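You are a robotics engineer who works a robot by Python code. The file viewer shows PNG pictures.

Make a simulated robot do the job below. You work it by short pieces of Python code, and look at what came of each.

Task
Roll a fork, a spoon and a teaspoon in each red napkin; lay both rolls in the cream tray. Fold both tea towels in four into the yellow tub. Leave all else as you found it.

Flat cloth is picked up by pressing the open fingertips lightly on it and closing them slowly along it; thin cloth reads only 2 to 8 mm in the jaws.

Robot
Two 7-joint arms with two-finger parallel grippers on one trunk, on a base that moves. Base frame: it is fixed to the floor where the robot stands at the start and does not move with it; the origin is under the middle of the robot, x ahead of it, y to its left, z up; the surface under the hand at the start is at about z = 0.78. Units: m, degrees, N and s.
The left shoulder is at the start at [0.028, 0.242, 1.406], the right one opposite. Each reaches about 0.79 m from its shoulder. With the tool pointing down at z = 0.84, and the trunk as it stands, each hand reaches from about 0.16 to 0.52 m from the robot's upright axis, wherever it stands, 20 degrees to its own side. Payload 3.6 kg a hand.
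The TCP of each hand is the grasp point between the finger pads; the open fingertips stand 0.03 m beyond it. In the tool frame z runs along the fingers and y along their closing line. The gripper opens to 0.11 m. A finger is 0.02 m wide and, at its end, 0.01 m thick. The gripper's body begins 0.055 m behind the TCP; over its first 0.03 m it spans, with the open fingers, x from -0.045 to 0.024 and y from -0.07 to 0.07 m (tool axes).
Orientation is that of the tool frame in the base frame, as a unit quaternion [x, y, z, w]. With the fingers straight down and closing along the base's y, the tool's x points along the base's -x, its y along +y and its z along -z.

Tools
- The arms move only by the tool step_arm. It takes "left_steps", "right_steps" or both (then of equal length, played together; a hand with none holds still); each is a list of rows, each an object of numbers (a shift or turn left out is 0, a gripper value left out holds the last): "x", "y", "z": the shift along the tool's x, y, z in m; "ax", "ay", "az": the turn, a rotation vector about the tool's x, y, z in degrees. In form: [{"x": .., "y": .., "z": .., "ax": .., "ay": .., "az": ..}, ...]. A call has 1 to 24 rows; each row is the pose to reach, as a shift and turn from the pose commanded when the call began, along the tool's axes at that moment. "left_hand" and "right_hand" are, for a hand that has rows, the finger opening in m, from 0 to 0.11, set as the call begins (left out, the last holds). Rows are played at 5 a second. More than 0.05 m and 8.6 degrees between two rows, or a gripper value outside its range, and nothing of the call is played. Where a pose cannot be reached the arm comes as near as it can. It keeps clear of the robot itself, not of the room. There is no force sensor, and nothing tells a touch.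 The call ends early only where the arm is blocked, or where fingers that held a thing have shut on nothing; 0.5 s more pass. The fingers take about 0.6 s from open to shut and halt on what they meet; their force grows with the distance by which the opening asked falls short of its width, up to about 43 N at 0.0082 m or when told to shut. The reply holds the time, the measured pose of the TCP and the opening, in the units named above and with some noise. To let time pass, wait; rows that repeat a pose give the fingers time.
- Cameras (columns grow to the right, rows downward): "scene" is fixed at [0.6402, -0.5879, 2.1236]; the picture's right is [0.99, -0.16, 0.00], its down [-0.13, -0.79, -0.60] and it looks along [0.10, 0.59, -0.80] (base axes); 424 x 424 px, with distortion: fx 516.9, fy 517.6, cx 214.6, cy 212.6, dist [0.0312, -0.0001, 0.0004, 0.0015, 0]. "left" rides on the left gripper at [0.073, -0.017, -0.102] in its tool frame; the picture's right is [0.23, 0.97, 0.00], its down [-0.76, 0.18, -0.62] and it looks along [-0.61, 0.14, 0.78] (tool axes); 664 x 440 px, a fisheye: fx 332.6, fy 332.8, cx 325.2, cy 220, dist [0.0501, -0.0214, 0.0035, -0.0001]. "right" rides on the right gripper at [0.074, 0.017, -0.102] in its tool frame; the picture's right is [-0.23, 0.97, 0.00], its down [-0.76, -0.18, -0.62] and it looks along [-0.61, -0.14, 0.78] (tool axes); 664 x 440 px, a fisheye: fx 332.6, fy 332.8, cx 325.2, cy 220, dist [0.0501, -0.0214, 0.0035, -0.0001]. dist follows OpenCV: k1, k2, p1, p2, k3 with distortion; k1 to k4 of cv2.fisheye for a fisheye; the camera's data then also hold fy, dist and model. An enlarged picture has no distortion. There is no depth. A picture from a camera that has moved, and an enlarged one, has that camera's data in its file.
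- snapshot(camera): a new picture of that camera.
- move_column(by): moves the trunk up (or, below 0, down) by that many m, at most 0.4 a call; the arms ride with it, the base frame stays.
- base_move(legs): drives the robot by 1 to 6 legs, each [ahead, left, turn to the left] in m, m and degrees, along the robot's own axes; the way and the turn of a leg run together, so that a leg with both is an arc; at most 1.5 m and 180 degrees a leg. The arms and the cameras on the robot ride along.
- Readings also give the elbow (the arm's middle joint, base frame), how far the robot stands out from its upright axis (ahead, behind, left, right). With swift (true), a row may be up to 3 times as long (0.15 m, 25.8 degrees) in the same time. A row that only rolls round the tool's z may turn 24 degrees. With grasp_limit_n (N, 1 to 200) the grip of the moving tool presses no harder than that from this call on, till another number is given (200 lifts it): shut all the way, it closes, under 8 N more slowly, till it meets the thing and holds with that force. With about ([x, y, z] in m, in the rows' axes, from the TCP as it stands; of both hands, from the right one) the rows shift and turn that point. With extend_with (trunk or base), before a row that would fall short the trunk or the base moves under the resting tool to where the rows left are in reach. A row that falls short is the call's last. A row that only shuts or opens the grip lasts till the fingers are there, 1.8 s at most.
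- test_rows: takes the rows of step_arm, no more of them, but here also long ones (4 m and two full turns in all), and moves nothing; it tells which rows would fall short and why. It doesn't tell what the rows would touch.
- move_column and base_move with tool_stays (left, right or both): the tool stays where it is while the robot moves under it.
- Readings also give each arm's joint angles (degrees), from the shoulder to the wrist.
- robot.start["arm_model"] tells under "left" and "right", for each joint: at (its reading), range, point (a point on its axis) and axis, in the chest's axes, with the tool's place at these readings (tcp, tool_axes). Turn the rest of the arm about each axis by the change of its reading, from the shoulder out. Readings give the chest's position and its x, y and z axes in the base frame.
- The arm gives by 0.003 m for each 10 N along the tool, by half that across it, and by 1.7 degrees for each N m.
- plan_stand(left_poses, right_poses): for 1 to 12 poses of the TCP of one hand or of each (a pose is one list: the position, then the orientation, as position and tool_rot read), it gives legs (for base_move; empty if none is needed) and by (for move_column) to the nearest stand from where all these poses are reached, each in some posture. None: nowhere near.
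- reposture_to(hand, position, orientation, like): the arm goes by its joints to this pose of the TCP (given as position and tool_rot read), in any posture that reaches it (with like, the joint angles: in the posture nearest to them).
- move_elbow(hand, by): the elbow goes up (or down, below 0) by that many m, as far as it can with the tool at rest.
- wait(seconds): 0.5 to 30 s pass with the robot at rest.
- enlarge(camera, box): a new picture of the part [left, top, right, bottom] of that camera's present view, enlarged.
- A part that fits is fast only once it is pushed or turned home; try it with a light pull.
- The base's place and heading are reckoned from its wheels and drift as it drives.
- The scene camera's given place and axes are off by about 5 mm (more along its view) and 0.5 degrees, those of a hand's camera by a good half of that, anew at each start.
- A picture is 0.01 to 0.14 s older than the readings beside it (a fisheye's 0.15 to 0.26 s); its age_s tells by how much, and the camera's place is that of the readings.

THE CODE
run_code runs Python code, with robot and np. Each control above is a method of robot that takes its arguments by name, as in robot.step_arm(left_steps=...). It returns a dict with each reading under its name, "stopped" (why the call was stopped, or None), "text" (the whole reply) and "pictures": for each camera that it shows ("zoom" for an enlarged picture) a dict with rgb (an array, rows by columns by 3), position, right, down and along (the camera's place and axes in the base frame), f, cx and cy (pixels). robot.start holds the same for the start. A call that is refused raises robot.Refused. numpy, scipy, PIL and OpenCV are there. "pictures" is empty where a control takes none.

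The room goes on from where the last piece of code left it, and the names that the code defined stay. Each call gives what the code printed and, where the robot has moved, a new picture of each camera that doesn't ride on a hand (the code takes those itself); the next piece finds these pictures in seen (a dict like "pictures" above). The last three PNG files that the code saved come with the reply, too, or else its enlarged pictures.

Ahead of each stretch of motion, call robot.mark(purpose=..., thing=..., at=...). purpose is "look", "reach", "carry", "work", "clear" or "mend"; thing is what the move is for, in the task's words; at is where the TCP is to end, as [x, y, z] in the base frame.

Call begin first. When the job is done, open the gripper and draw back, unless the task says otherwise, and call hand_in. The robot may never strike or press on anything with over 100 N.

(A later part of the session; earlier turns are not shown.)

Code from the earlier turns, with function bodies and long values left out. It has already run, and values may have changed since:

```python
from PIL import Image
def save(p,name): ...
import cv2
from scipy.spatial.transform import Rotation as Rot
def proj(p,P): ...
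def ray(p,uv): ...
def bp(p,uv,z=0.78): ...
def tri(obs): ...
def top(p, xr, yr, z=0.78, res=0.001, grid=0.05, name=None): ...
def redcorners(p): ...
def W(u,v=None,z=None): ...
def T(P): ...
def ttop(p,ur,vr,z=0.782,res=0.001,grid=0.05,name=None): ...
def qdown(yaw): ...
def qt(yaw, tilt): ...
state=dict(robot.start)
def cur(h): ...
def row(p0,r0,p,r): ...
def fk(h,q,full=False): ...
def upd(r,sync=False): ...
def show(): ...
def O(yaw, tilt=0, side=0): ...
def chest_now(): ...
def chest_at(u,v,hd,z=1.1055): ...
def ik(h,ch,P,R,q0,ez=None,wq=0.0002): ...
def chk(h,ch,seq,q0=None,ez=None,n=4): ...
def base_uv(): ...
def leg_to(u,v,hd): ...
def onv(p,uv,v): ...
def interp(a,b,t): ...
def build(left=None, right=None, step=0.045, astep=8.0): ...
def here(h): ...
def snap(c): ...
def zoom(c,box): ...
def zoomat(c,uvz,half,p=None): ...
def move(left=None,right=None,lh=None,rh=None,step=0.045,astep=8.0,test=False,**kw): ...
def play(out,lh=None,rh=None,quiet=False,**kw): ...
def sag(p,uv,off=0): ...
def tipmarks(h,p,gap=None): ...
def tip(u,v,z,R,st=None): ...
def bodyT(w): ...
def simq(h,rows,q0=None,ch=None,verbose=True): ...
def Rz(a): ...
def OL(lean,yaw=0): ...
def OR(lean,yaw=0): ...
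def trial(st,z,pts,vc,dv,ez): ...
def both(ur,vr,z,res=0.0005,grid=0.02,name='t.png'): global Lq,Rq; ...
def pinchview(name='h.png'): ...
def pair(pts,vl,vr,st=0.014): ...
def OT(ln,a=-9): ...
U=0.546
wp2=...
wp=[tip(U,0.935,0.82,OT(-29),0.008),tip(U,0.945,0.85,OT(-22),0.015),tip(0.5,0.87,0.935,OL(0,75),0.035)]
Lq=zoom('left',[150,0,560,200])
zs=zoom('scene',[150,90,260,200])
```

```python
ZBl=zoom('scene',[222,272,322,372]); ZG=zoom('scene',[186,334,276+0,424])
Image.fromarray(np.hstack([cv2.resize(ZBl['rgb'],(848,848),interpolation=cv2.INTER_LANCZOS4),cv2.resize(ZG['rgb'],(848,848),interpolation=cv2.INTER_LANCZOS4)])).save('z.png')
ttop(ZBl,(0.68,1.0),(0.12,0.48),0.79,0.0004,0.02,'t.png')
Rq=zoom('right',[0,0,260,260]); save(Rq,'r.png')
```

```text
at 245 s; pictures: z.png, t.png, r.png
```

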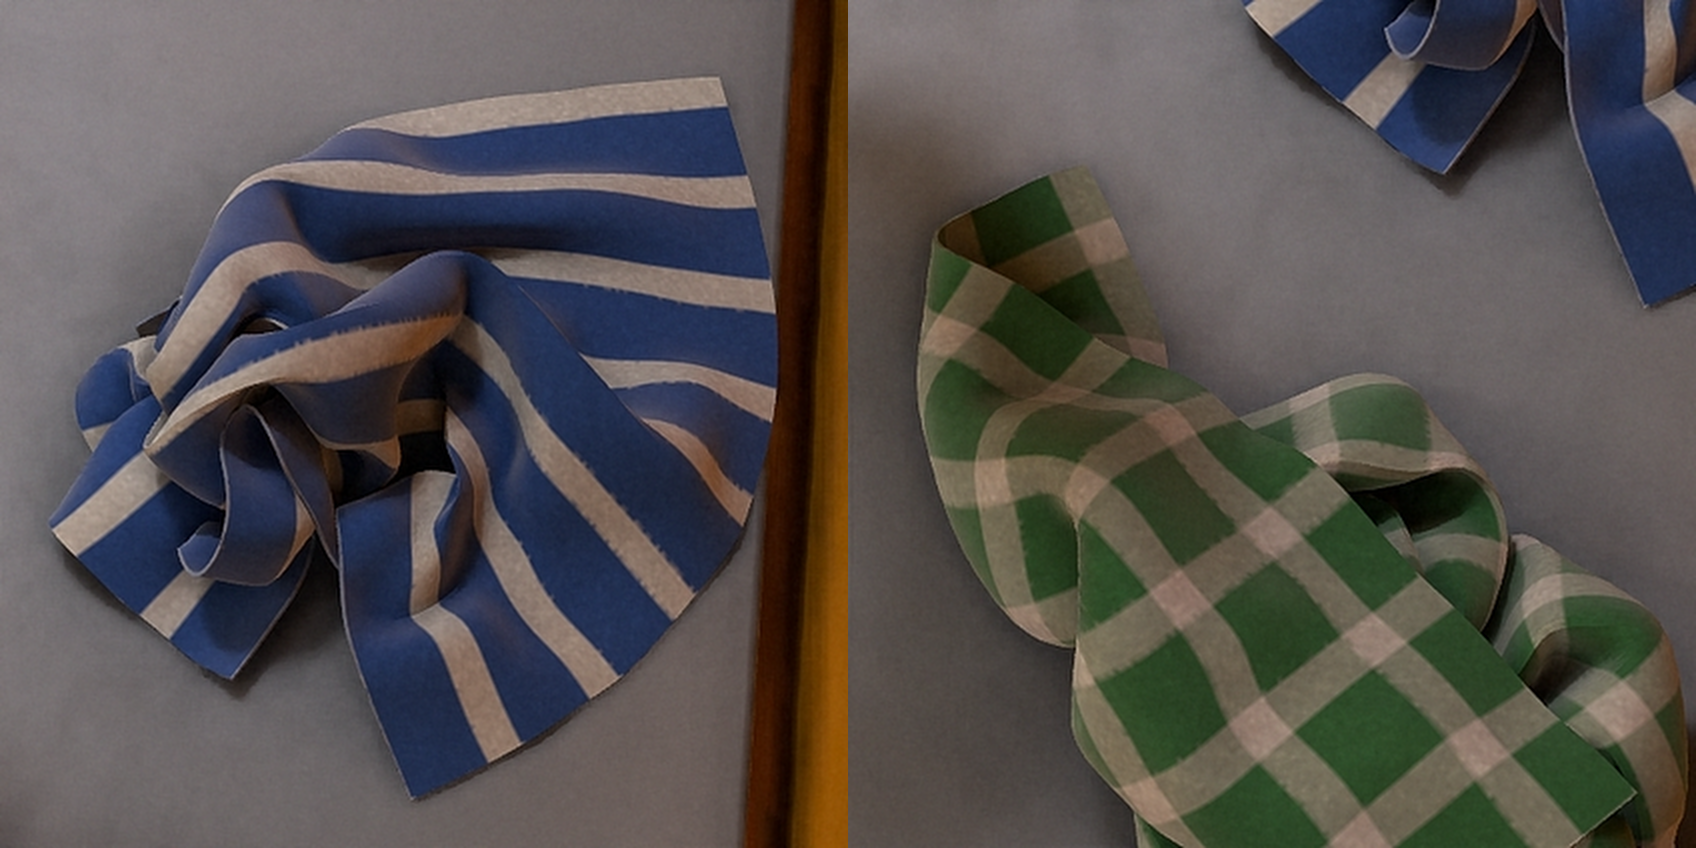

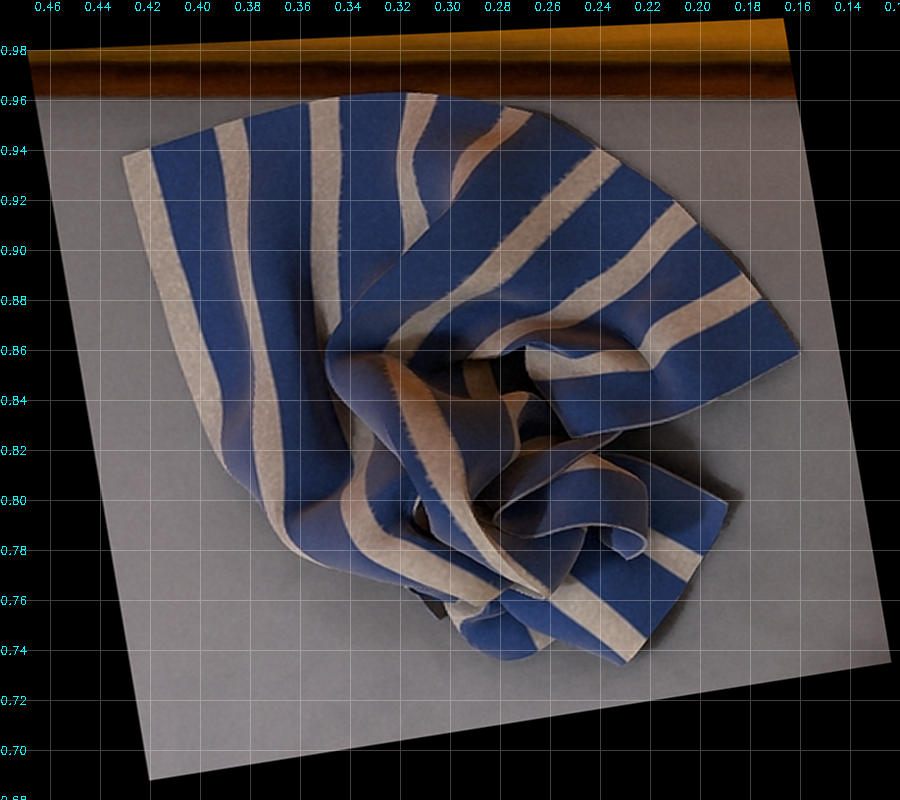

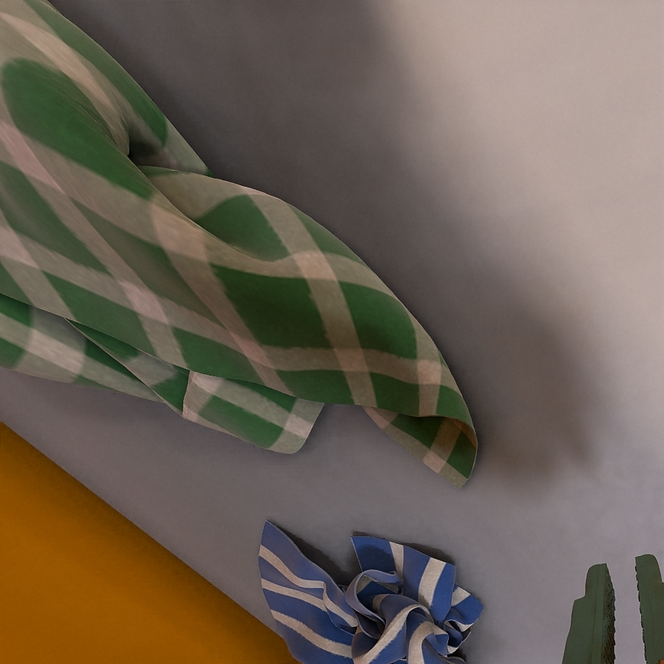

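```python
def tr(h,ch,wps,q0,ez=None):
    q=np.array(q0,float); prev=None
    for i,w in enumerate(wps):
        cur_=(W(w[0]),w[1])
        if prev is not None:
            for t in np.linspace(0,1,6)[1:-1]: q,*_=ik(h,ch,*interp(prev,cur_,t),q)
        q,e,a,p=ik(h,ch,*cur_,q,ez if i==0 else None); prev=cur_
        print(h[0],w[0].round(2),'err %.3f %.0f d %.3f'%(e,a,np.linalg.norm(p[5]-p[1])),q.round(0),T(p[3]).round(2))
    return q
ch=chest_at(0.2,0.29,-4,1.18)
for h,w in(('left',[tip(0.93,0.415,0.786,O(-32,33)),tip(0.8,0.44,1.0,O(-60,45)),tip(0.66,0.49,1.2,O(-90,62)),tip(0.66,0.49,1.3,O(-90,70))]),
           ('right',[tip(0.87,0.19,0.786,O(45,33)),tip(0.78,0.18,1.0,O(65,45)),tip(0.66,0.2,1.2,O(90,62)),tip(0.66,0.2,1.3,O(90,70))])):
    tr(h,ch,w,[90,30,-95,60,118,-60,20],1.12); print(bodyT(w[0]).max(0),bodyT(w[0]).min(0))
```

```text
l [0.92 0.42 0.81] err 0.000 0 d 0.571 [  90.   20. -118.   49.  112.  -31.    7.] [0.6  0.59 1.11]
l [0.79 0.46 1.02] err 0.000 0 d 0.427 [ 111.   57. -109.  101.  122.  -43.  -12.] [0.5  0.76 1.2 ]
l [0.66 0.52 1.21] err 0.000 0 d 0.415 [  70.   64.  -25.  104.  163. -102.   -8.] [0.46 0.79 1.12]
l [0.66 0.52 1.31] err 0.003 2 d 0.441 [  77.   45.   -5.   97.  163. -120.   19.] [0.53 0.73 1.11]
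[0.95984002 0.54221707 0.93358615] [0.76377912 0.36016964 0.83636992]
r [0.86 0.18 0.81] err 0.000 0 d 0.563 [  89.   13. -116.   53.  118.  -33.   -8.] [ 0.56 -0.02  1.11]
r [0.77 0.16 1.02] err 0.000 0 d 0.450 [ 109.   40. -106.   95.  126.  -43.  -16.] [ 0.51 -0.15  1.21]
r [0.66 0.17 1.21] err 0.000 0 d 0.417 [114.  51. -85. 104. 162. -65. -30.] [ 0.46 -0.19  1.23]
r [0.66 0.17 1.31] err 0.000 0 d 0.445 [108.  46. -64.  96. 163. -75. -17.] [ 0.48 -0.18  1.22]
[0.91344878 0.23344878 0.93358615] [0.72079389 0.04079389 0.83636992]
at 245 s; pictures: none, as the robot has not moved
```

```python
robot.mark(purpose='reach',thing='blue tea towel',at=W(0.915,0.425,0.81).tolist())
r=upd(robot.base_move(legs=[leg_to(0.2,0.29,-4)]),True); show()
RL,RR=O(-32,33),O(42,33)
wl=[tip(0.74,0.58,0.92,O(-25,15)),tip(0.92,0.42,0.845,RL)]
wr=[tip(0.74,0.13,0.89,O(65,18)),tip(0.86,0.185,0.85,RR)]
o=build(wl,wr); simq('left',o['left']); simq('right',o['right']); move(wl,wr,test=True)
```

```text
t 246.2 stopped None base uv [0.202 0.292] hd -4.1 chest [0.259 0.288 1.18 ]
left uvz [0.5857 0.7386 0.9647] err [0. 0. 0.] 0.0 gap 0.032 elb [0.314 0.834 1.111] q [-14.8, 76.1, 28.7, 118.0, 123.9, -123.7, 49.3]
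right uvz [0.6339 0.0914 0.9199] err [0. 0. 0.] 0.0 gap 0.0139 elb [ 0.495 -0.157  1.131] q [88.3, 41.9, -89.3, 110.4, 117.0, -106.2, 12.6]
left pred q [-65. 146.  40.  86.  92. -18.  35.] elbow [0.57  0.668 1.231] lowest [0.346 0.837 1.176] err 0.074
right pred q [ 75.  21. -76.  67.  86. -62.  14.] elbow [ 0.534 -0.059  1.064] lowest [ 0.534 -0.059  1.064] err 0.000
11 rows; every row is in reach
at 246 s; pictures: scene
```

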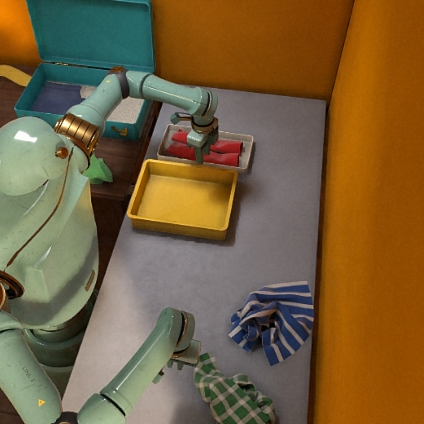

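```python
def jpath(h,q1):
    cp,cR=chest_now(); q0=np.array(state[h+'_joint angles'])
    for t in np.linspace(0,1,7):
        p,A,pts=fk(h,q0+(q1-q0)*t,True); print('  tcp',T(cR@p+cp).round(2),'z',T(cR@A[:,2]).round(2),'elb',T(cR@pts[3]+cp).round(2))
w=tip(0.87,0.46,0.9,O(-32,30))
q1,e,a,p=ik('left',chest_now(),W(w[0]),w[1],[95,30,-105,60,112,-45,7],1.14); print(q1.round(0),e); jpath('left',q1)
```

```text
[ 92.  42. -95.  82.  94. -59.  32.] 8.145872071467349e-06
  tcp [0.59 0.74 0.96] z [ 0. -0. -1.] elb [0.31 0.83 1.11]
  tcp [0.62 0.7  0.92] z [ 0.04 -0.19 -0.98] elb [0.33 0.82 1.07]
  tcp [0.66 0.65 0.89] z [ 0.08 -0.33 -0.94] elb [0.37 0.8  1.05]
  tcp [0.71 0.58 0.88] z [ 0.12 -0.41 -0.9 ] elb [0.42 0.78 1.04]
  tcp [0.75 0.52 0.88] z [ 0.18 -0.42 -0.89] elb [0.47 0.75 1.05]
  tcp [0.8  0.48 0.89] z [ 0.27 -0.37 -0.89] elb [0.52 0.72 1.09]
  tcp [0.86 0.47 0.93] z [ 0.42 -0.27 -0.87] elb [0.56 0.7  1.15]
at 246 s; pictures: none, as the robot has not moved
```

```python
w=tip(0.80,0.50,0.99,O(-28,24))
q1,e,a,p=ik('left',chest_now(),W(w[0]),w[1],[95,45,-95,85,100,-60,25],1.18); print(q1.round(0),e); jpath('left',q1)
cp,cR=chest_now(); q0=np.array(state['left_joint angles'])
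zmin=min((cR@fk('left',q0+(q1-q0)*t)[0]+cp)[2] for t in np.linspace(0,1,15)); print(zmin); assert zmin>0.92
r=upd(robot.reposture_to(hand='left',position=W(w[0]).tolist(),orientation=w[1].as_quat().tolist(),like=q1.tolist()),True); show()
wl=[tip(0.92,0.42,0.845,RL)]
wr=[tip(0.86,0.185,0.86,RR)]
o=build(wl,wr); simq('left',o['left']); simq('right',o['right'])
move(wl,wr,lh=0.034,rh=0.034)
both((0.76,1.0),(0.12,0.48),0.783)
```

```text
[100.  54. -90. 101. 105. -82.  48.] 5.216083885390015e-06
  tcp [0.59 0.74 0.96] z [ 0. -0. -1.] elb [0.31 0.83 1.11]
  tcp [0.61 0.7  0.95] z [ 0.05 -0.14 -0.99] elb [0.34 0.82 1.09]
  tcp [0.65 0.65 0.94] z [ 0.09 -0.24 -0.97] elb [0.37 0.81 1.07]
  tcp [0.69 0.6  0.94] z [ 0.14 -0.31 -0.94] elb [0.42 0.8  1.07]
  tcp [0.72 0.55 0.96] z [ 0.18 -0.32 -0.93] elb [0.46 0.78 1.09]
  tcp [0.76 0.52 0.98] z [ 0.25 -0.28 -0.93] elb [0.5  0.76 1.13]
  tcp [0.79 0.51 1.02] z [ 0.36 -0.19 -0.91] elb [0.52 0.75 1.18]
0.9385433425184189
t 249.8 stopped None base uv [0.202 0.292] hd -4.1 chest [0.259 0.289 1.179]
left uvz [0.7894 0.506  1.0177] err [0. 0. 0.] 0.0 gap 0.032 elb [0.518 0.748 1.18 ] q [99.8, 53.7, -88.3, 101.0, 105.3, -83.6, 48.9]
right uvz [0.634  0.092  0.9201] err [0. 0. 0.] 0.0 gap 0.0139 elb [ 0.495 -0.157  1.131] q [88.4, 41.9, -89.3, 110.5, 117.1, -106.3, 12.7]
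left pred q [ 81.  28. -86.  61.  88. -54.  22.] elbow [0.578 0.632 1.091] lowest [0.578 0.632 1.091] err 0.000
right pred q [ 76.  22. -76.  68.  87. -64.  15.] elbow [ 0.535 -0.061  1.068] lowest [ 0.535 -0.061  1.068] err 0.000
t 252.3 stopped None base uv [0.202 0.292] hd -4.1 chest [0.259 0.288 1.179]
left uvz [0.9073 0.4275 0.8698] err [ 1.2 -1.1 -0.4] 0.5 gap 0.0348 elb [0.576 0.632 1.087] q [80.3, 28.4, -84.1, 61.6, 87.0, -54.0, 21.6]
right uvz [0.8483 0.1733 0.8839] err [ 0.4 -0.7 -1.3] 0.1 gap 0.0338 elb [ 0.533 -0.06   1.064] q [75.4, 21.4, -73.9, 68.2, 86.0, -64.7, 15.3]
at 252 s; pictures: scene, t.png, h.png
```

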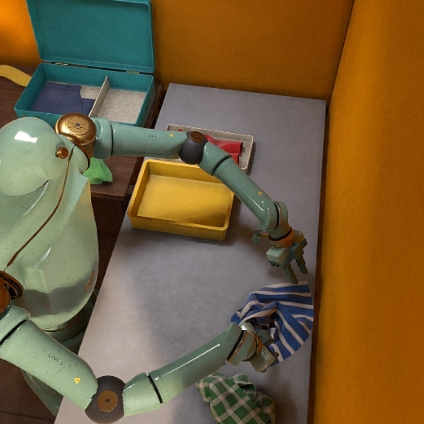

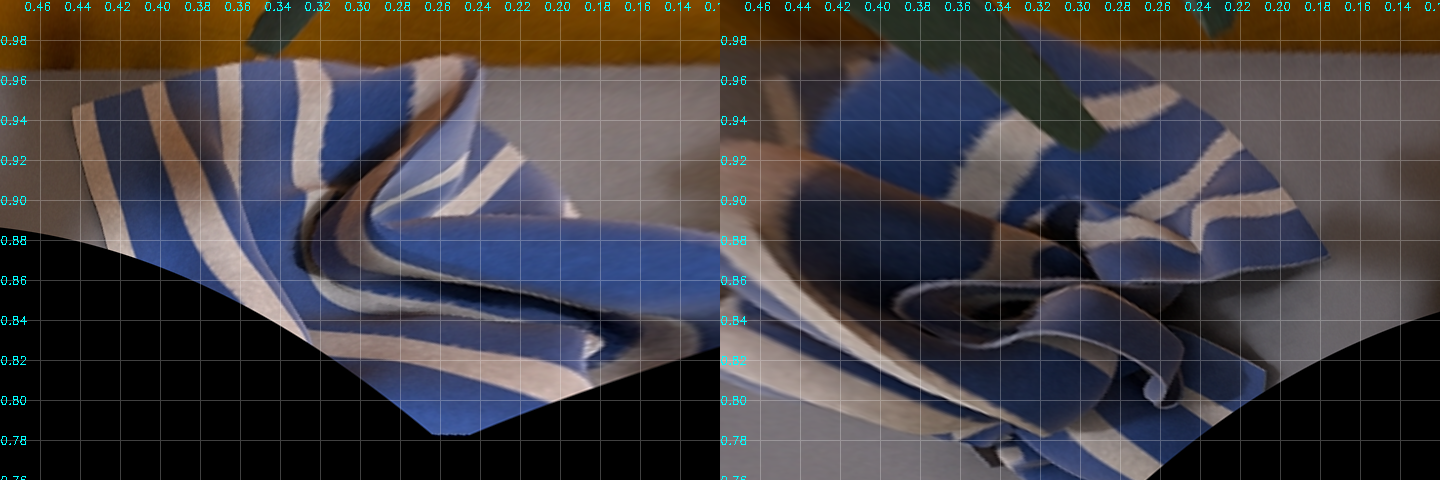

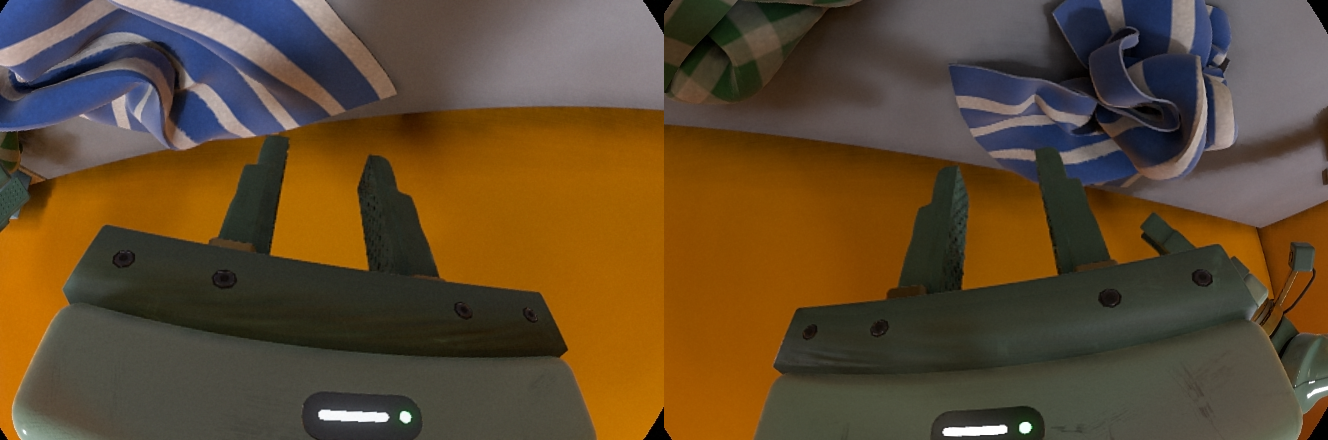

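```python
RR=O(3,33)
wl=[tip(0.934,0.413,0.803,RL,0.02),tip(0.9355,0.412,0.7855,RL,0.008)]
wr=[tip(0.884,0.205,0.806,RR,0.02),tip(0.886,0.2065,0.7855,RR,0.008)]
o=build(wl,wr); simq('left',o['left']); simq('right',o['right'])
move(wl,wr)
pinchview()
```

```text
left pred q [ 75.  19. -82.  43.  90. -47.   7.] elbow [0.58  0.582 1.058] lowest [0.58  0.582 1.058] err 0.000
right pred q [ 71.   4. -79.  51.  56. -65.  67.] elbow [0.541 0.031 1.036] lowest [0.541 0.031 1.036] err 0.000
t 254.5 stopped None base uv [0.202 0.292] hd -4.1 chest [0.257 0.288 1.18 ]
left uvz [0.9219 0.4191 0.8134] err [ 0.3 -1.6  2.7] 0.7 gap 0.032 elb [0.579 0.582 1.058] q [74.9, 18.7, -81.2, 42.8, 88.8, -47.1, 7.3]
right uvz [0.8689 0.2052 0.8152] err [-0.7 -0.5  4.5] 0.5 gap 0.0338 elb [0.542 0.029 1.04 ] q [71.9, 4.8, -80.0, 51.5, 56.3, -64.9, 67.7]
at 255 s; pictures: scene, h.png
```

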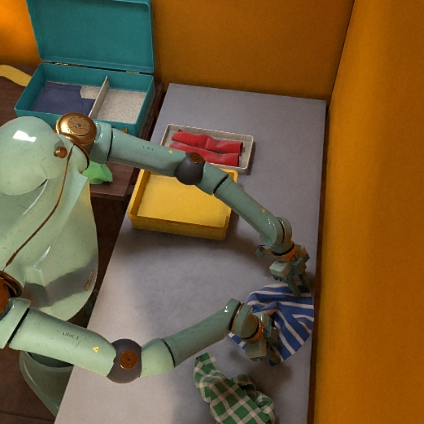

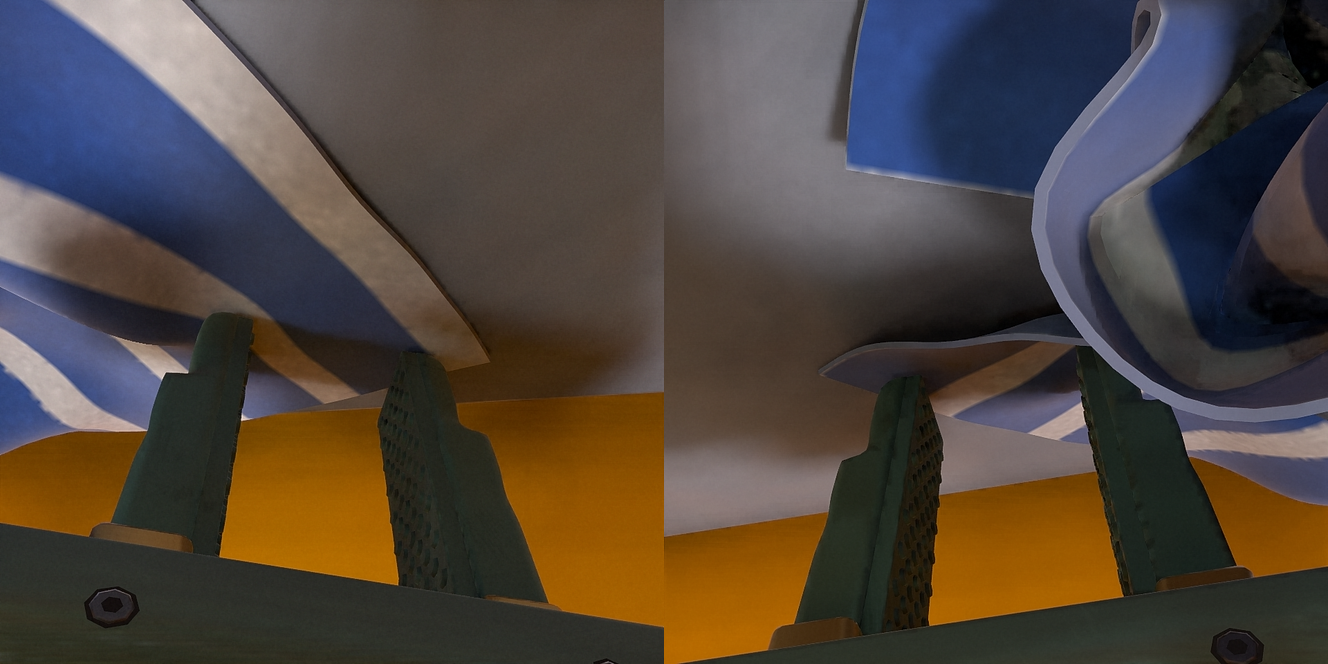

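```python
robot.mark(purpose='work',thing='blue tea towel',at=W(here('left')[0]).tolist())
move([here('left')],[tip(0.886,0.2065,0.7865,RR)],lh=0.0,rh=0.0,grasp_limit_n=7.5,quiet=True)
move([here('left')],[here('right')],lh=0.0,rh=0.0,grasp_limit_n=25)
pinchview()
```

```text
t 258.0 stopped None base uv [0.202 0.292] hd -4.1 chest [0.257 0.289 1.18 ]
left uvz [0.9223 0.4194 0.8132] err [ 0.7 -1.2  2.5] 0.6 gap 0.0019 elb [0.579 0.581 1.058] q [74.8, 18.6, -81.0, 42.6, 89.1, -47.3, 6.9]
right uvz [0.8698 0.2051 0.8153] err [ 0.1 -0.5  3.6] 0.1 gap 0.002 elb [0.542 0.03  1.04 ] q [71.9, 4.7, -79.6, 51.2, 56.7, -64.9, 67.3]
at 258 s; pictures: scene, h.png
```

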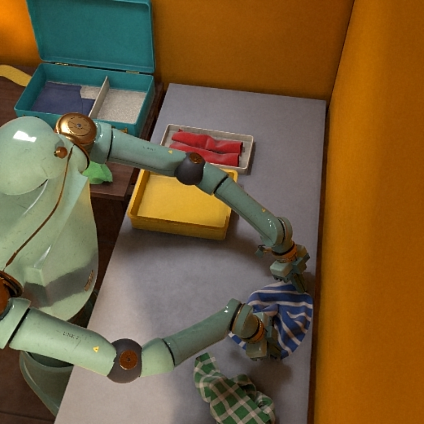

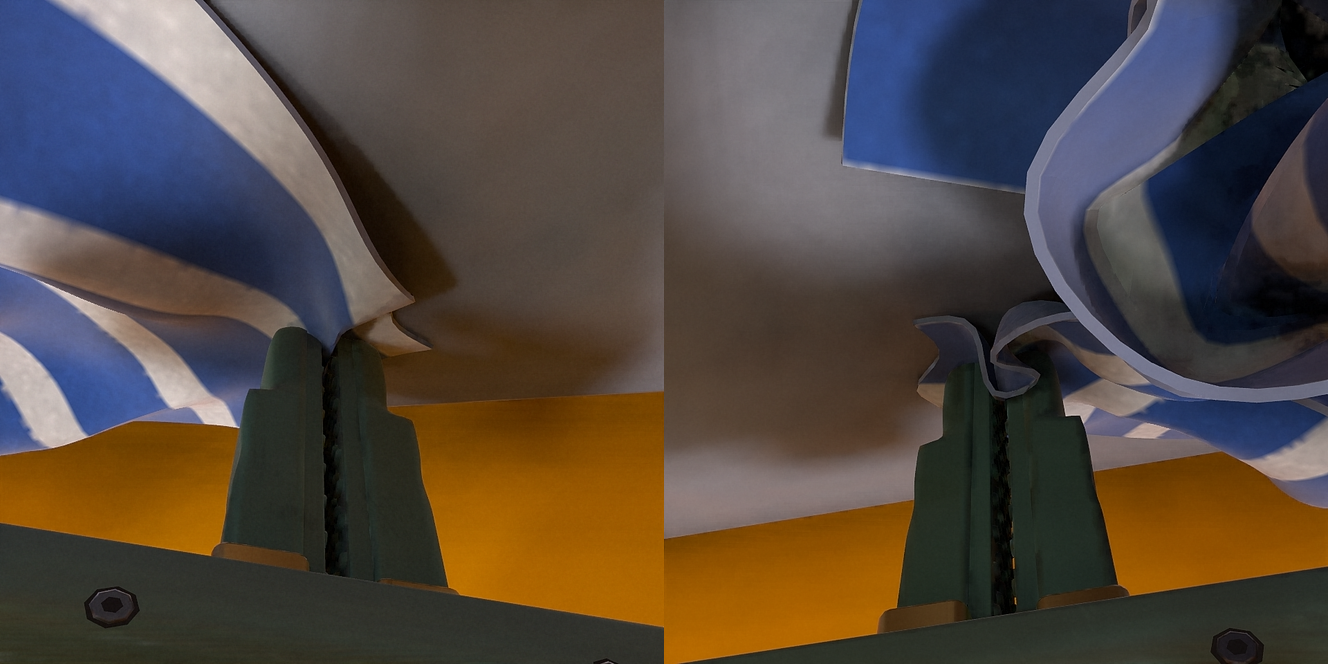

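```python
wl=[tip(0.92,0.42,0.84,RL,0.025),tip(0.86,0.44,0.97,O(-52,38)),tip(0.79,0.455,1.1,O(-75,48)),tip(0.74,0.462,1.2,O(-90,56))]
wr=[tip(0.88,0.205,0.84,O(8,33),0.025),tip(0.845,0.21,0.97,O(38,38)),tip(0.785,0.215,1.1,O(68,48)),tip(0.74,0.218,1.2,O(90,56))]
o=build(wl,wr); simq('left',o['left']); simq('right',o['right'])
robot.mark(purpose='work',thing='blue tea towel',at=W(wl[-1][0]).tolist())
move(wl,wr)
Lq=snap('left');Rq=snap('right'); Image.fromarray(np.hstack([Lq['rgb'],Rq['rgb']])).save('h.png')
zs=zoom('scene',[130,170,350,390]); Image.fromarray(zs['rgb']).resize((848,848),Image.LANCZOS).save('z.png')
```

```text
left pred q [  97.   55.  -60.   84.  162. -100.  -18.] elbow [0.509 0.755 1.188] lowest [0.577 0.598 1.066] err 0.000
right pred q [ 93.  28. -51.  78. 146. -99.  -9.] elbow [ 0.537 -0.099  1.167] lowest [0.542 0.02  1.045] err 0.000
t 261.3 stopped None base uv [0.202 0.292] hd -4.1 chest [0.258 0.289 1.18 ]
left uvz [0.7383 0.4872 1.2159] err [-1.7  0.3 -0.9] 0.3 gap 0.0019 elb [0.506 0.759 1.191] q [98.9, 56.1, -62.8, 85.3, 162.7, -98.1, -19.5]
right uvz [0.7392 0.193  1.2175] err [-0.8 -0.1  0.7] 0.3 gap 0.002 elb [ 0.536 -0.103  1.171] q [94.0, 28.7, -52.6, 78.8, 146.8, -98.1, -10.1]
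at 262 s; pictures: scene, h.png, z.png
```

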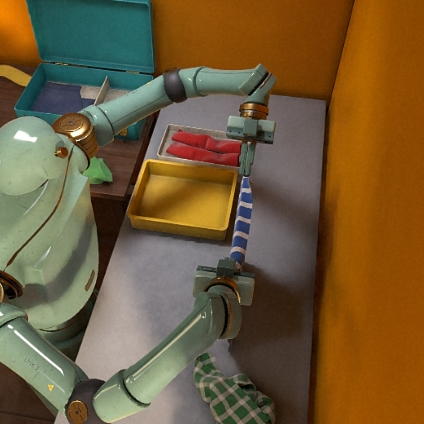

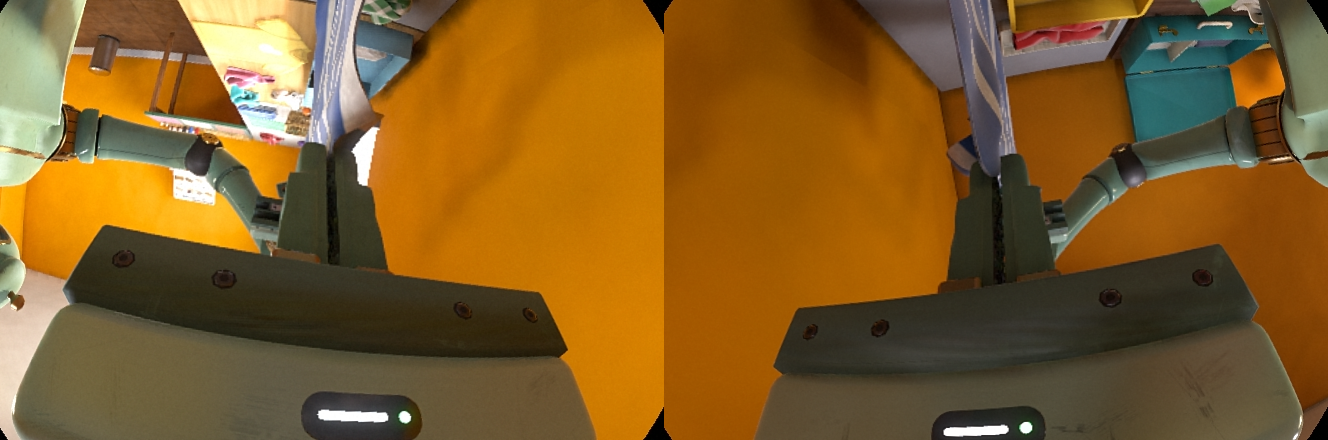

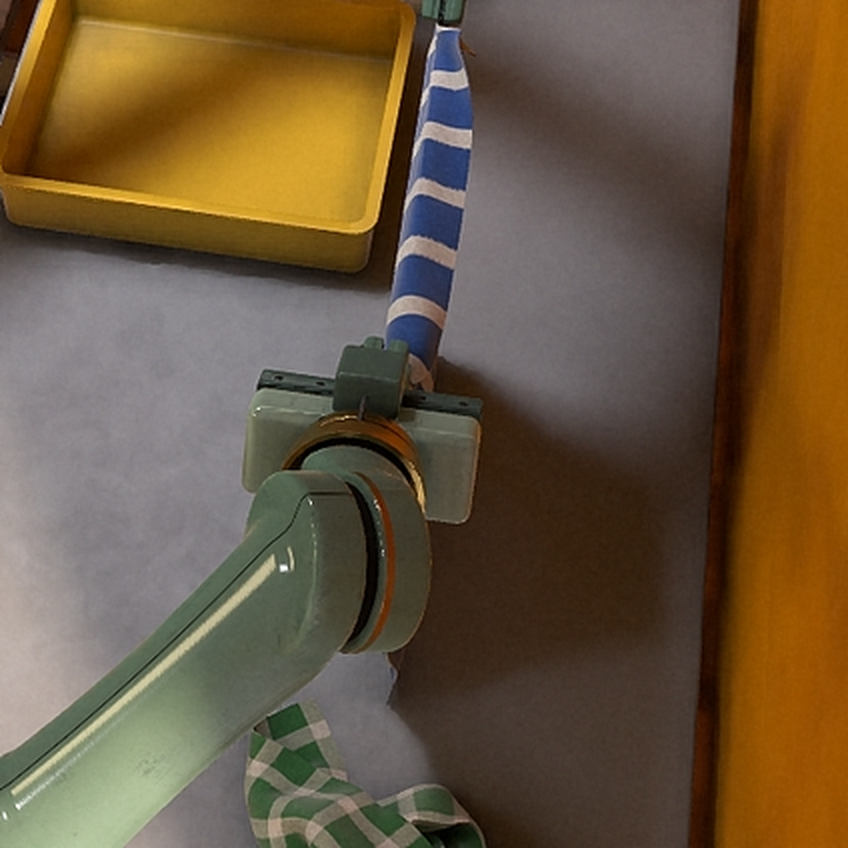

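```python
Lq=zoom('left',[60,0,600,40]);Rq=zoom('right',[60,0,600,40]); Image.fromarray(np.hstack([Lq['rgb'],Rq['rgb']])).save('h.png')
zs2=zoom('scene',[196,300,266,370]); save(zs2,'z.png')
print(T(bp(zs,np.array((390,705))/2,0.782)), onv(zs,np.array((390,705))/2,0.19))
```

```text
[0.75128947 0.18174086 0.782     ] [0.751 0.19  0.761]
at 263 s; pictures: h.png, z.png
```

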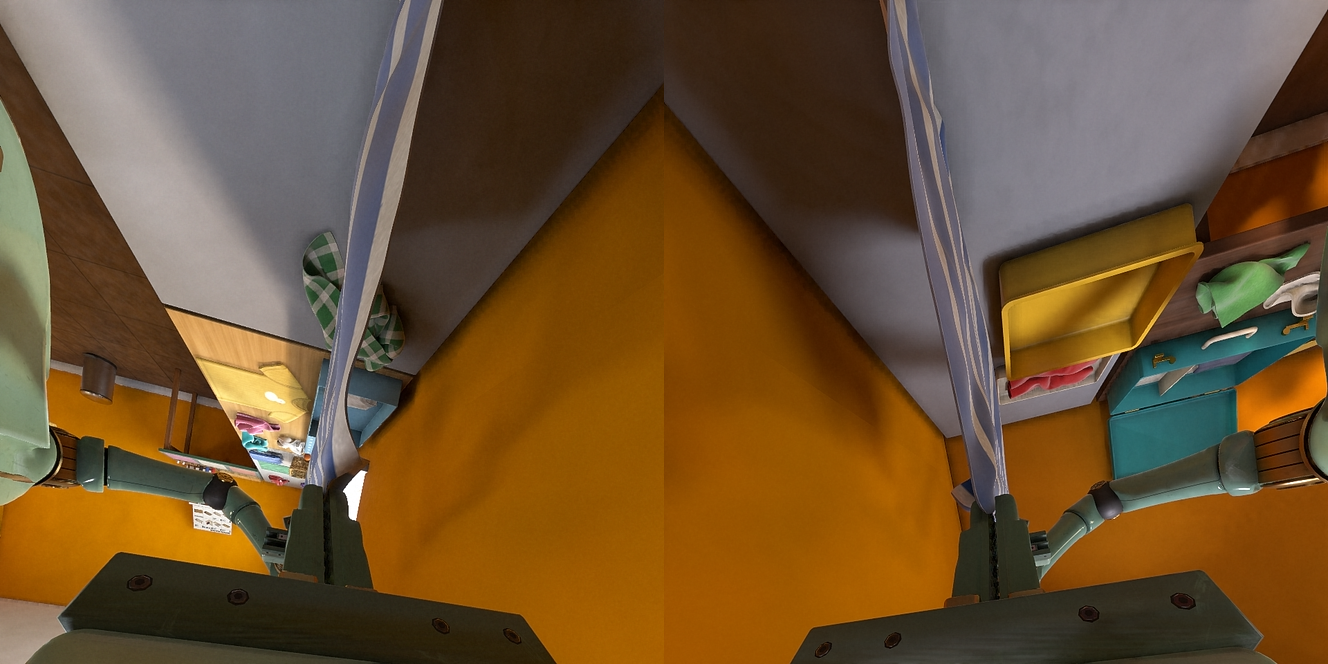

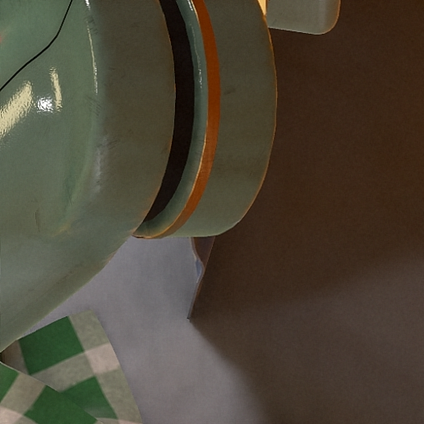

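```python
VC=0.25; HS=0.123
def two(u,z,yaw,tilt,st=0.045,vc=None,hs=None,rot=0):
    vc=VC if vc is None else vc; hs=HS if hs is None else hs
    d=np.array([-np.sin(np.radians(rot)),np.cos(np.radians(rot))])*hs
    return tip(u+d[0],vc+d[1],z,O(-yaw+rot,tilt),st),tip(u-d[0],vc-d[1],z,O(yaw+rot,tilt),st)
def seq2(L): return [a for a,b in L],[b for a,b in L]
wl,wr=seq2([two(0.755,1.25,86,58,0.03,vc=0.31,rot=-2),two(0.783,1.255,82,58,0.03,vc=0.25,rot=-4)])
o=build(wl,wr); simq('left',o['left']); simq('right',o['right'])
move(wl,wr,quiet=True)
r=upd(robot.base_move(legs=[leg_to(0.06,0.25,0)]),True); show()
zs=zoom('scene',[90,204,310,424]); Image.fromarray(zs['rgb']).resize((848,848),Image.LANCZOS).save('z.png')
```

```text
left pred q [107.  39. -65.  71. 155. -93. -14.] elbow [0.561 0.684 1.227] lowest [0.52  0.744 1.204] err 0.000
right pred q [ 100.   36.  -51.   71.  149. -102.   -7.] elbow [ 0.515 -0.135  1.202] lowest [ 0.532 -0.11   1.184] err 0.000
t 266.6 stopped None base uv [0.059 0.249] hd 0.7 chest [0.115 0.248 1.181]
left uvz [0.635  0.3978 1.2711] err [0. 0. 0.] 0.0 gap 0.0019 elb [0.389 0.665 1.218] q [104.5, 38.2, -60.7, 72.0, 152.8, -94.6, -12.1]
right uvz [0.6383 0.1015 1.2706] err [0. 0. 0.] 0.0 gap 0.002 elb [ 0.404 -0.154  1.201] q [99.7, 35.5, -50.5, 71.0, 148.8, -101.8, -6.5]
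at 267 s; pictures: scene, z.png
```

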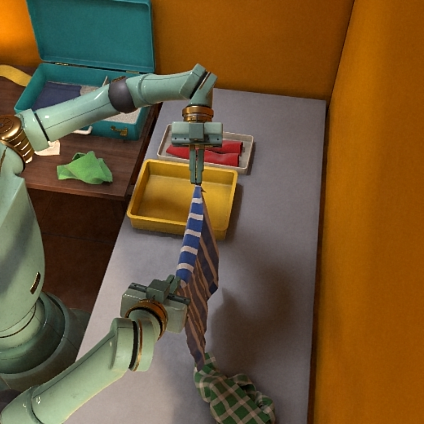

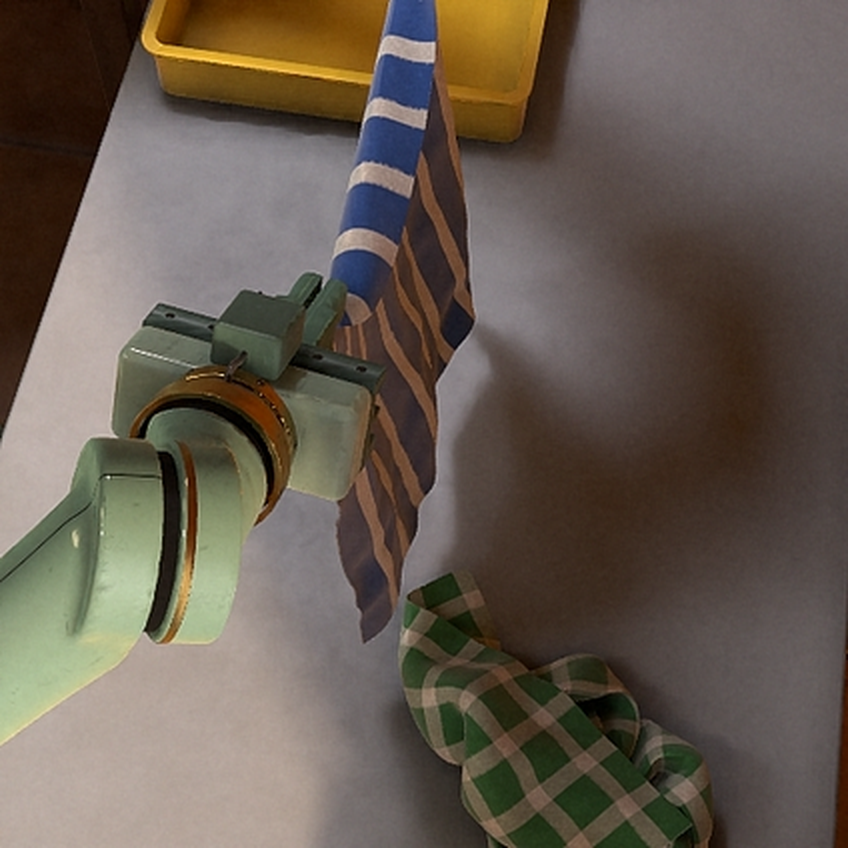

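```python
zs=zoom('scene',[160,255,260,375]); Image.fromarray(zs['rgb']).resize((848,848),Image.LANCZOS).save('z.png')
Lq=zoom('left',[60,0,600,40]);Rq=zoom('right',[60,0,600,40]); Image.fromarray(np.hstack([Lq['rgb'],Rq['rgb']])).save('h.png')
```

```text
at 271 s; pictures: z.png, h.png
```

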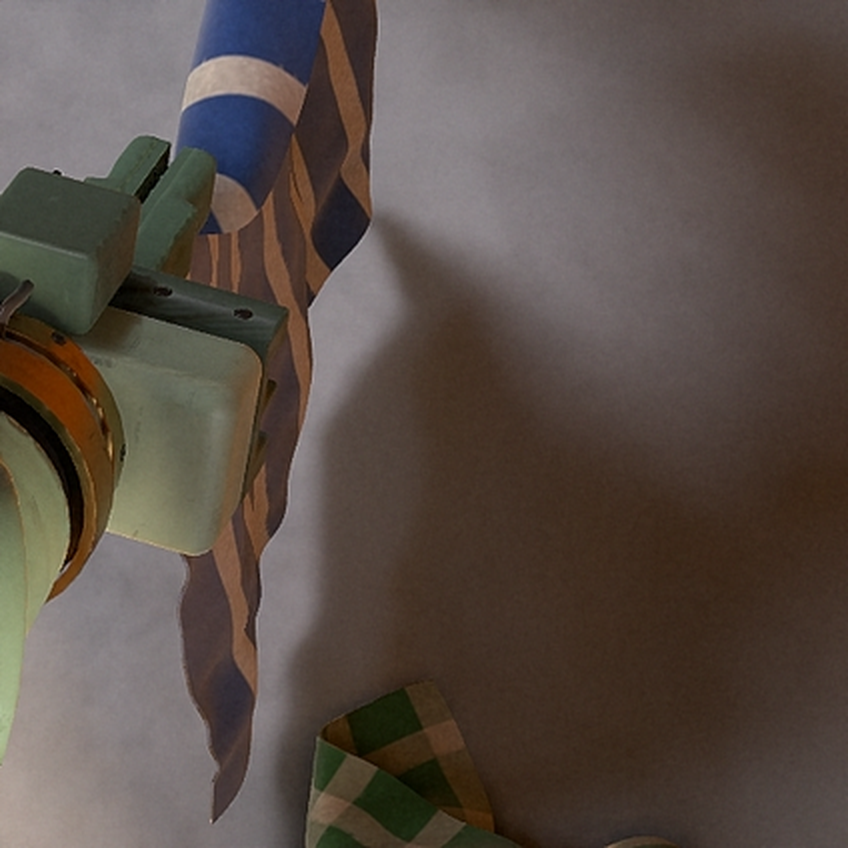

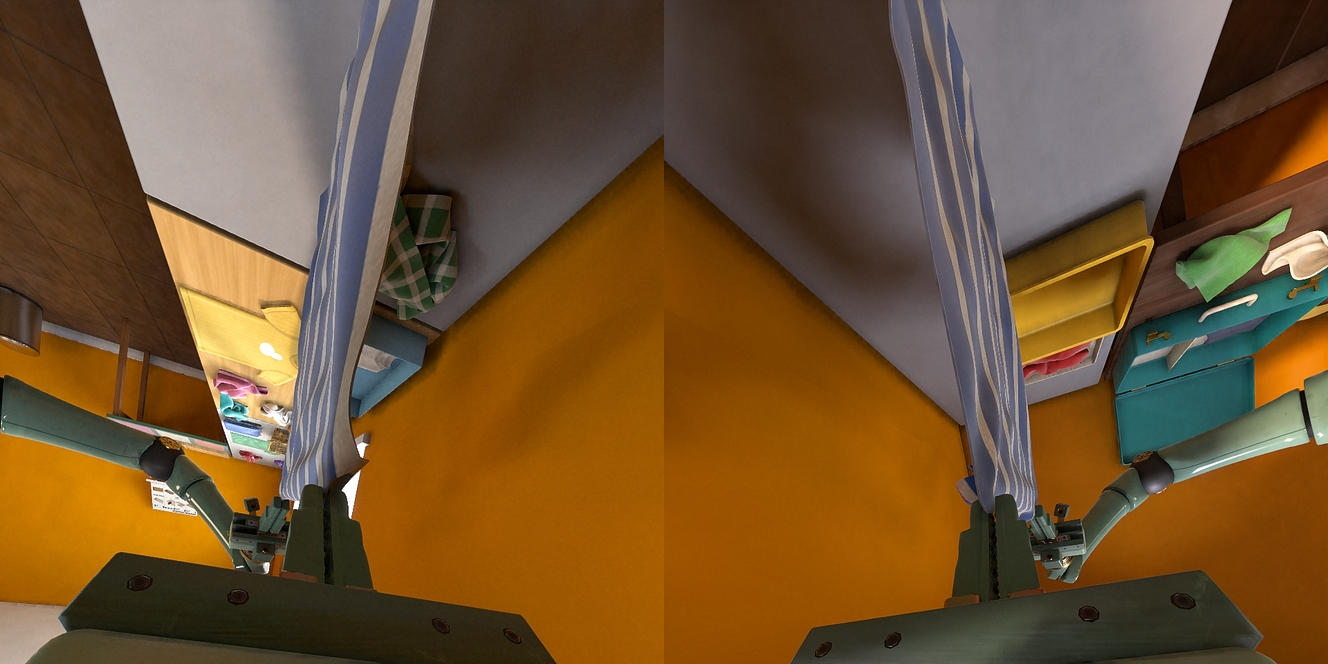

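```python
wl,wr=seq2([two(0.655,1.24,88,57,0.015),two(0.635,1.212,90,56,0.016),two(0.585,1.17,92,54,0.025),two(0.52,1.11,95,50,0.03),two(0.45,1.045,99,45,0.03),two(0.388,0.988,102,40,0.025)])
o=build(wl,wr); simq('left',o['left']); simq('right',o['right'])
robot.mark(purpose='work',thing='blue tea towel',at=W(wl[-1][0]).tolist())
move(wl,wr)
zs=zoom('scene',[70,234,260,424]); Image.fromarray(zs['rgb']).resize((848,848),Image.LANCZOS).save('z.png')
ttop(zs,(0.34,0.74),(0.02,0.48),0.783,0.0005,0.02,'t.png')
Lq=zoom('left',[60,0,600,40]);Rq=zoom('right',[60,0,600,40]); Image.fromarray(np.hstack([Lq['rgb'],Rq['rgb']])).save('h.png')
```

```text
left pred q [ 73.  65. -66. 134. 129. -77. -17.] elbow [0.277 0.762 1.12 ] lowest [0.277 0.762 1.12 ] err 0.000
right pred q [ 61.  62. -52. 135. 128. -85. -12.] elbow [ 0.28  -0.257  1.09 ] lowest [ 0.28  -0.257  1.09 ] err 0.000
t 275.0 stopped None base uv [0.059 0.249] hd 0.7 chest [0.115 0.249 1.18 ]
left uvz [0.3923 0.3901 1.0105] err [ 0.3 -1.7 -0.5] 0.8 gap 0.0019 elb [0.276 0.756 1.094] q [62.9, 62.2, -54.2, 134.7, 128.6, -83.1, -13.7]
right uvz [0.3919 0.1102 1.0113] err [-0.1  2.   0.3] 0.7 gap 0.002 elb [ 0.279 -0.257  1.087] q [60.0, 62.0, -50.8, 135.7, 127.9, -84.4, -11.6]
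at 276 s; pictures: scene, z.png, t.png, h.png
```

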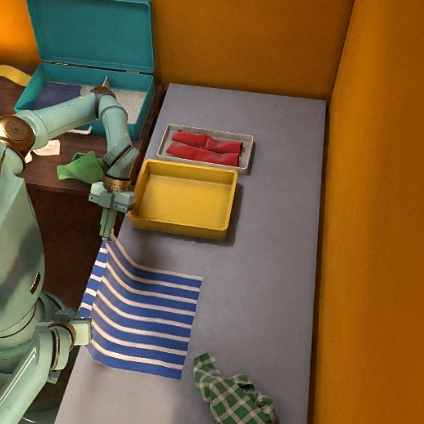

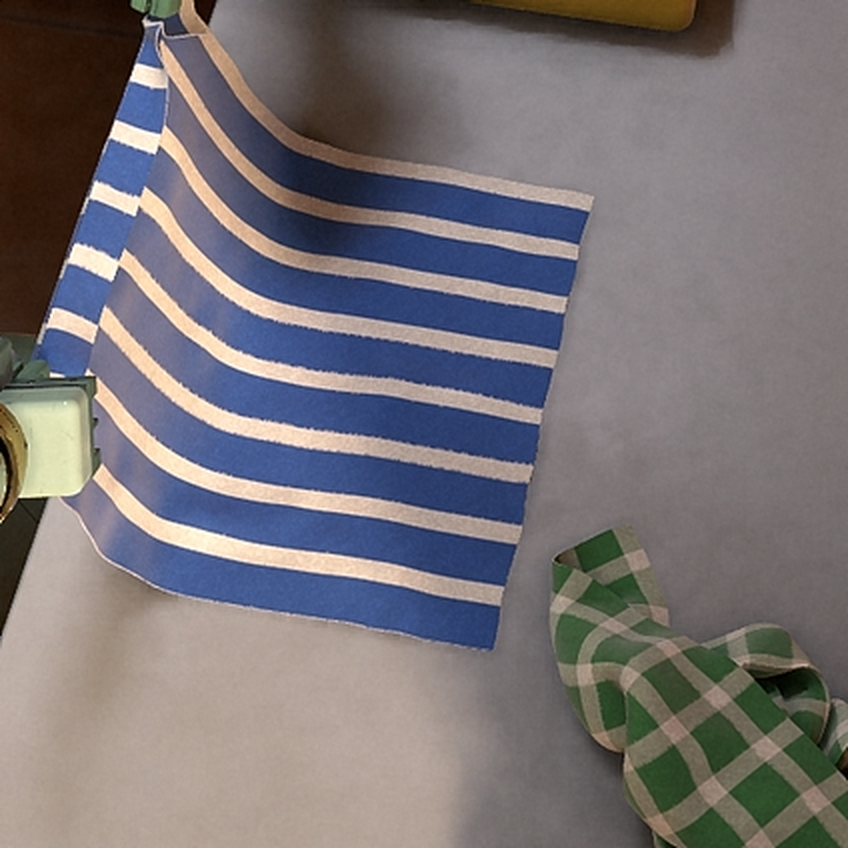

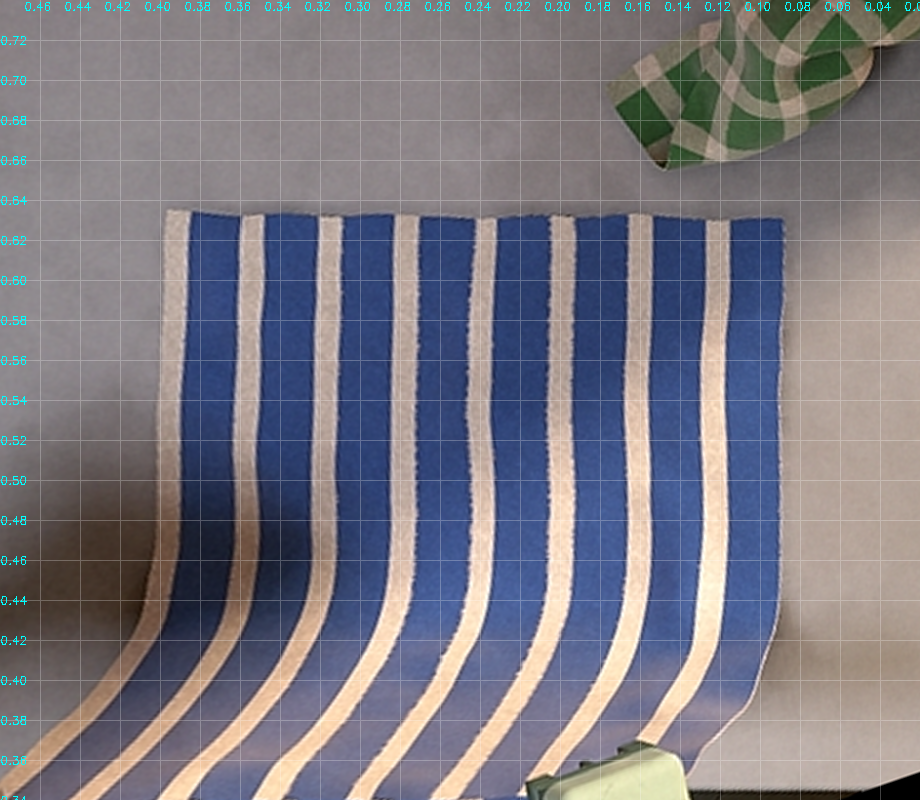

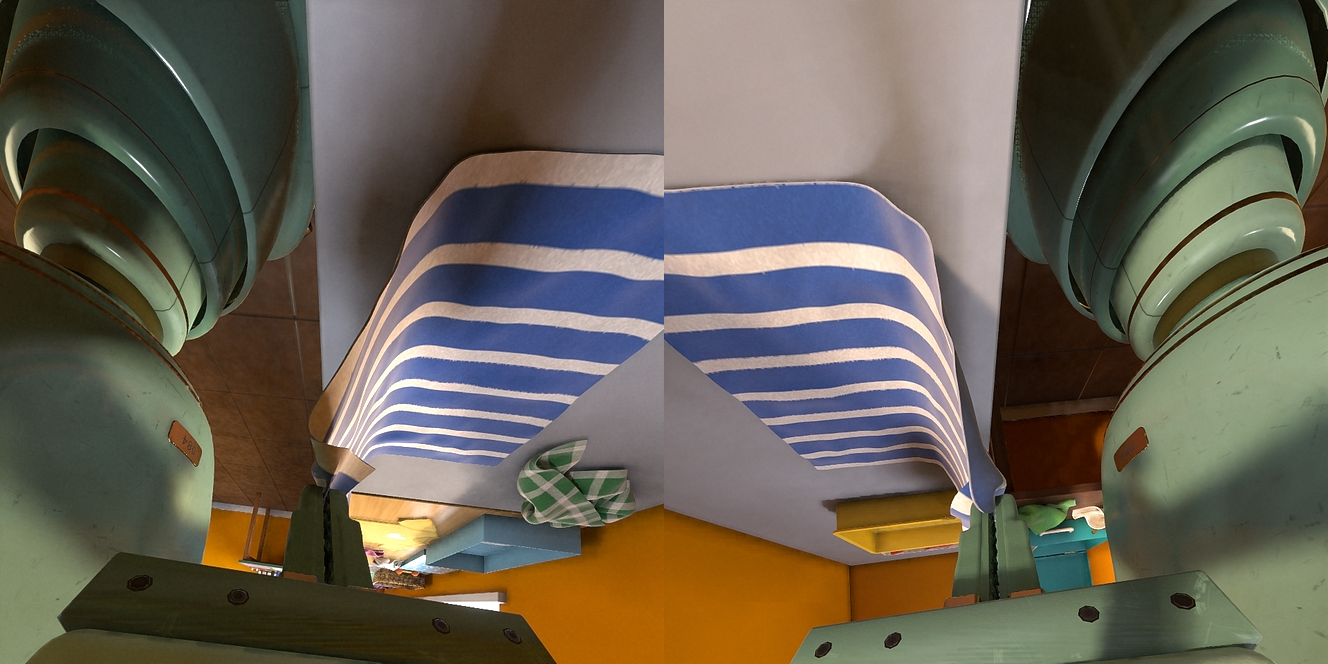

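```python
print(T(bp(Lq,(497,465),0.783)),T(bp(Rq,(152,468),0.783)))
VC=0.243; HS=0.119
wl,wr=seq2([two(0.405,0.964,98,38,0.02),two(0.47,0.95,86,34,0.025),two(0.53,0.916,72,30,0.025),two(0.575,0.866,60,27,0.02),two(0.598,0.822,53,25,0.015),two(0.603,0.805,52,25,0.01)])
o=build(wl,wr); simq('left',o['left']); simq('right',o['right'])
robot.mark(purpose='work',thing='blue tea towel',at=W(wl[-1][0]).tolist())
move(wl,wr)
zs=zoom('scene',[70,244,240,414]); Image.fromarray(zs['rgb']).resize((848,848),Image.LANCZOS).save('z.png')
both((0.5,0.7),(0.04,0.46),0.784,res=0.0006)
```

```text
[0.6364318  0.10693929 0.783     ] [0.63531252 0.40330119 0.783     ]
left pred q [ 60.  35. -67.  94.  81. -77.  22.] elbow [0.351 0.649 1.017] lowest [0.351 0.649 1.017] err 0.000
right pred q [ 57.  37. -63.  96.  81. -79.  21.] elbow [ 0.344 -0.157  1.011] lowest [ 0.344 -0.157  1.011] err 0.000
t 280.5 stopped None base uv [0.059 0.249] hd 0.7 chest [0.116 0.249 1.18 ]
left uvz [0.5962 0.3715 0.8319] err [ 1.  -0.4 -0.3] 0.3 gap 0.0019 elb [0.353 0.648 1.019] q [60.8, 35.0, -68.1, 94.1, 81.2, -77.1, 22.3]
right uvz [0.5961 0.1141 0.8331] err [0.9 0.1 0.9] 0.1 gap 0.002 elb [ 0.346 -0.159  1.014] q [57.9, 37.1, -64.2, 95.7, 81.1, -78.4, 21.2]
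at 281 s; pictures: scene, z.png, t.png, h.png
```

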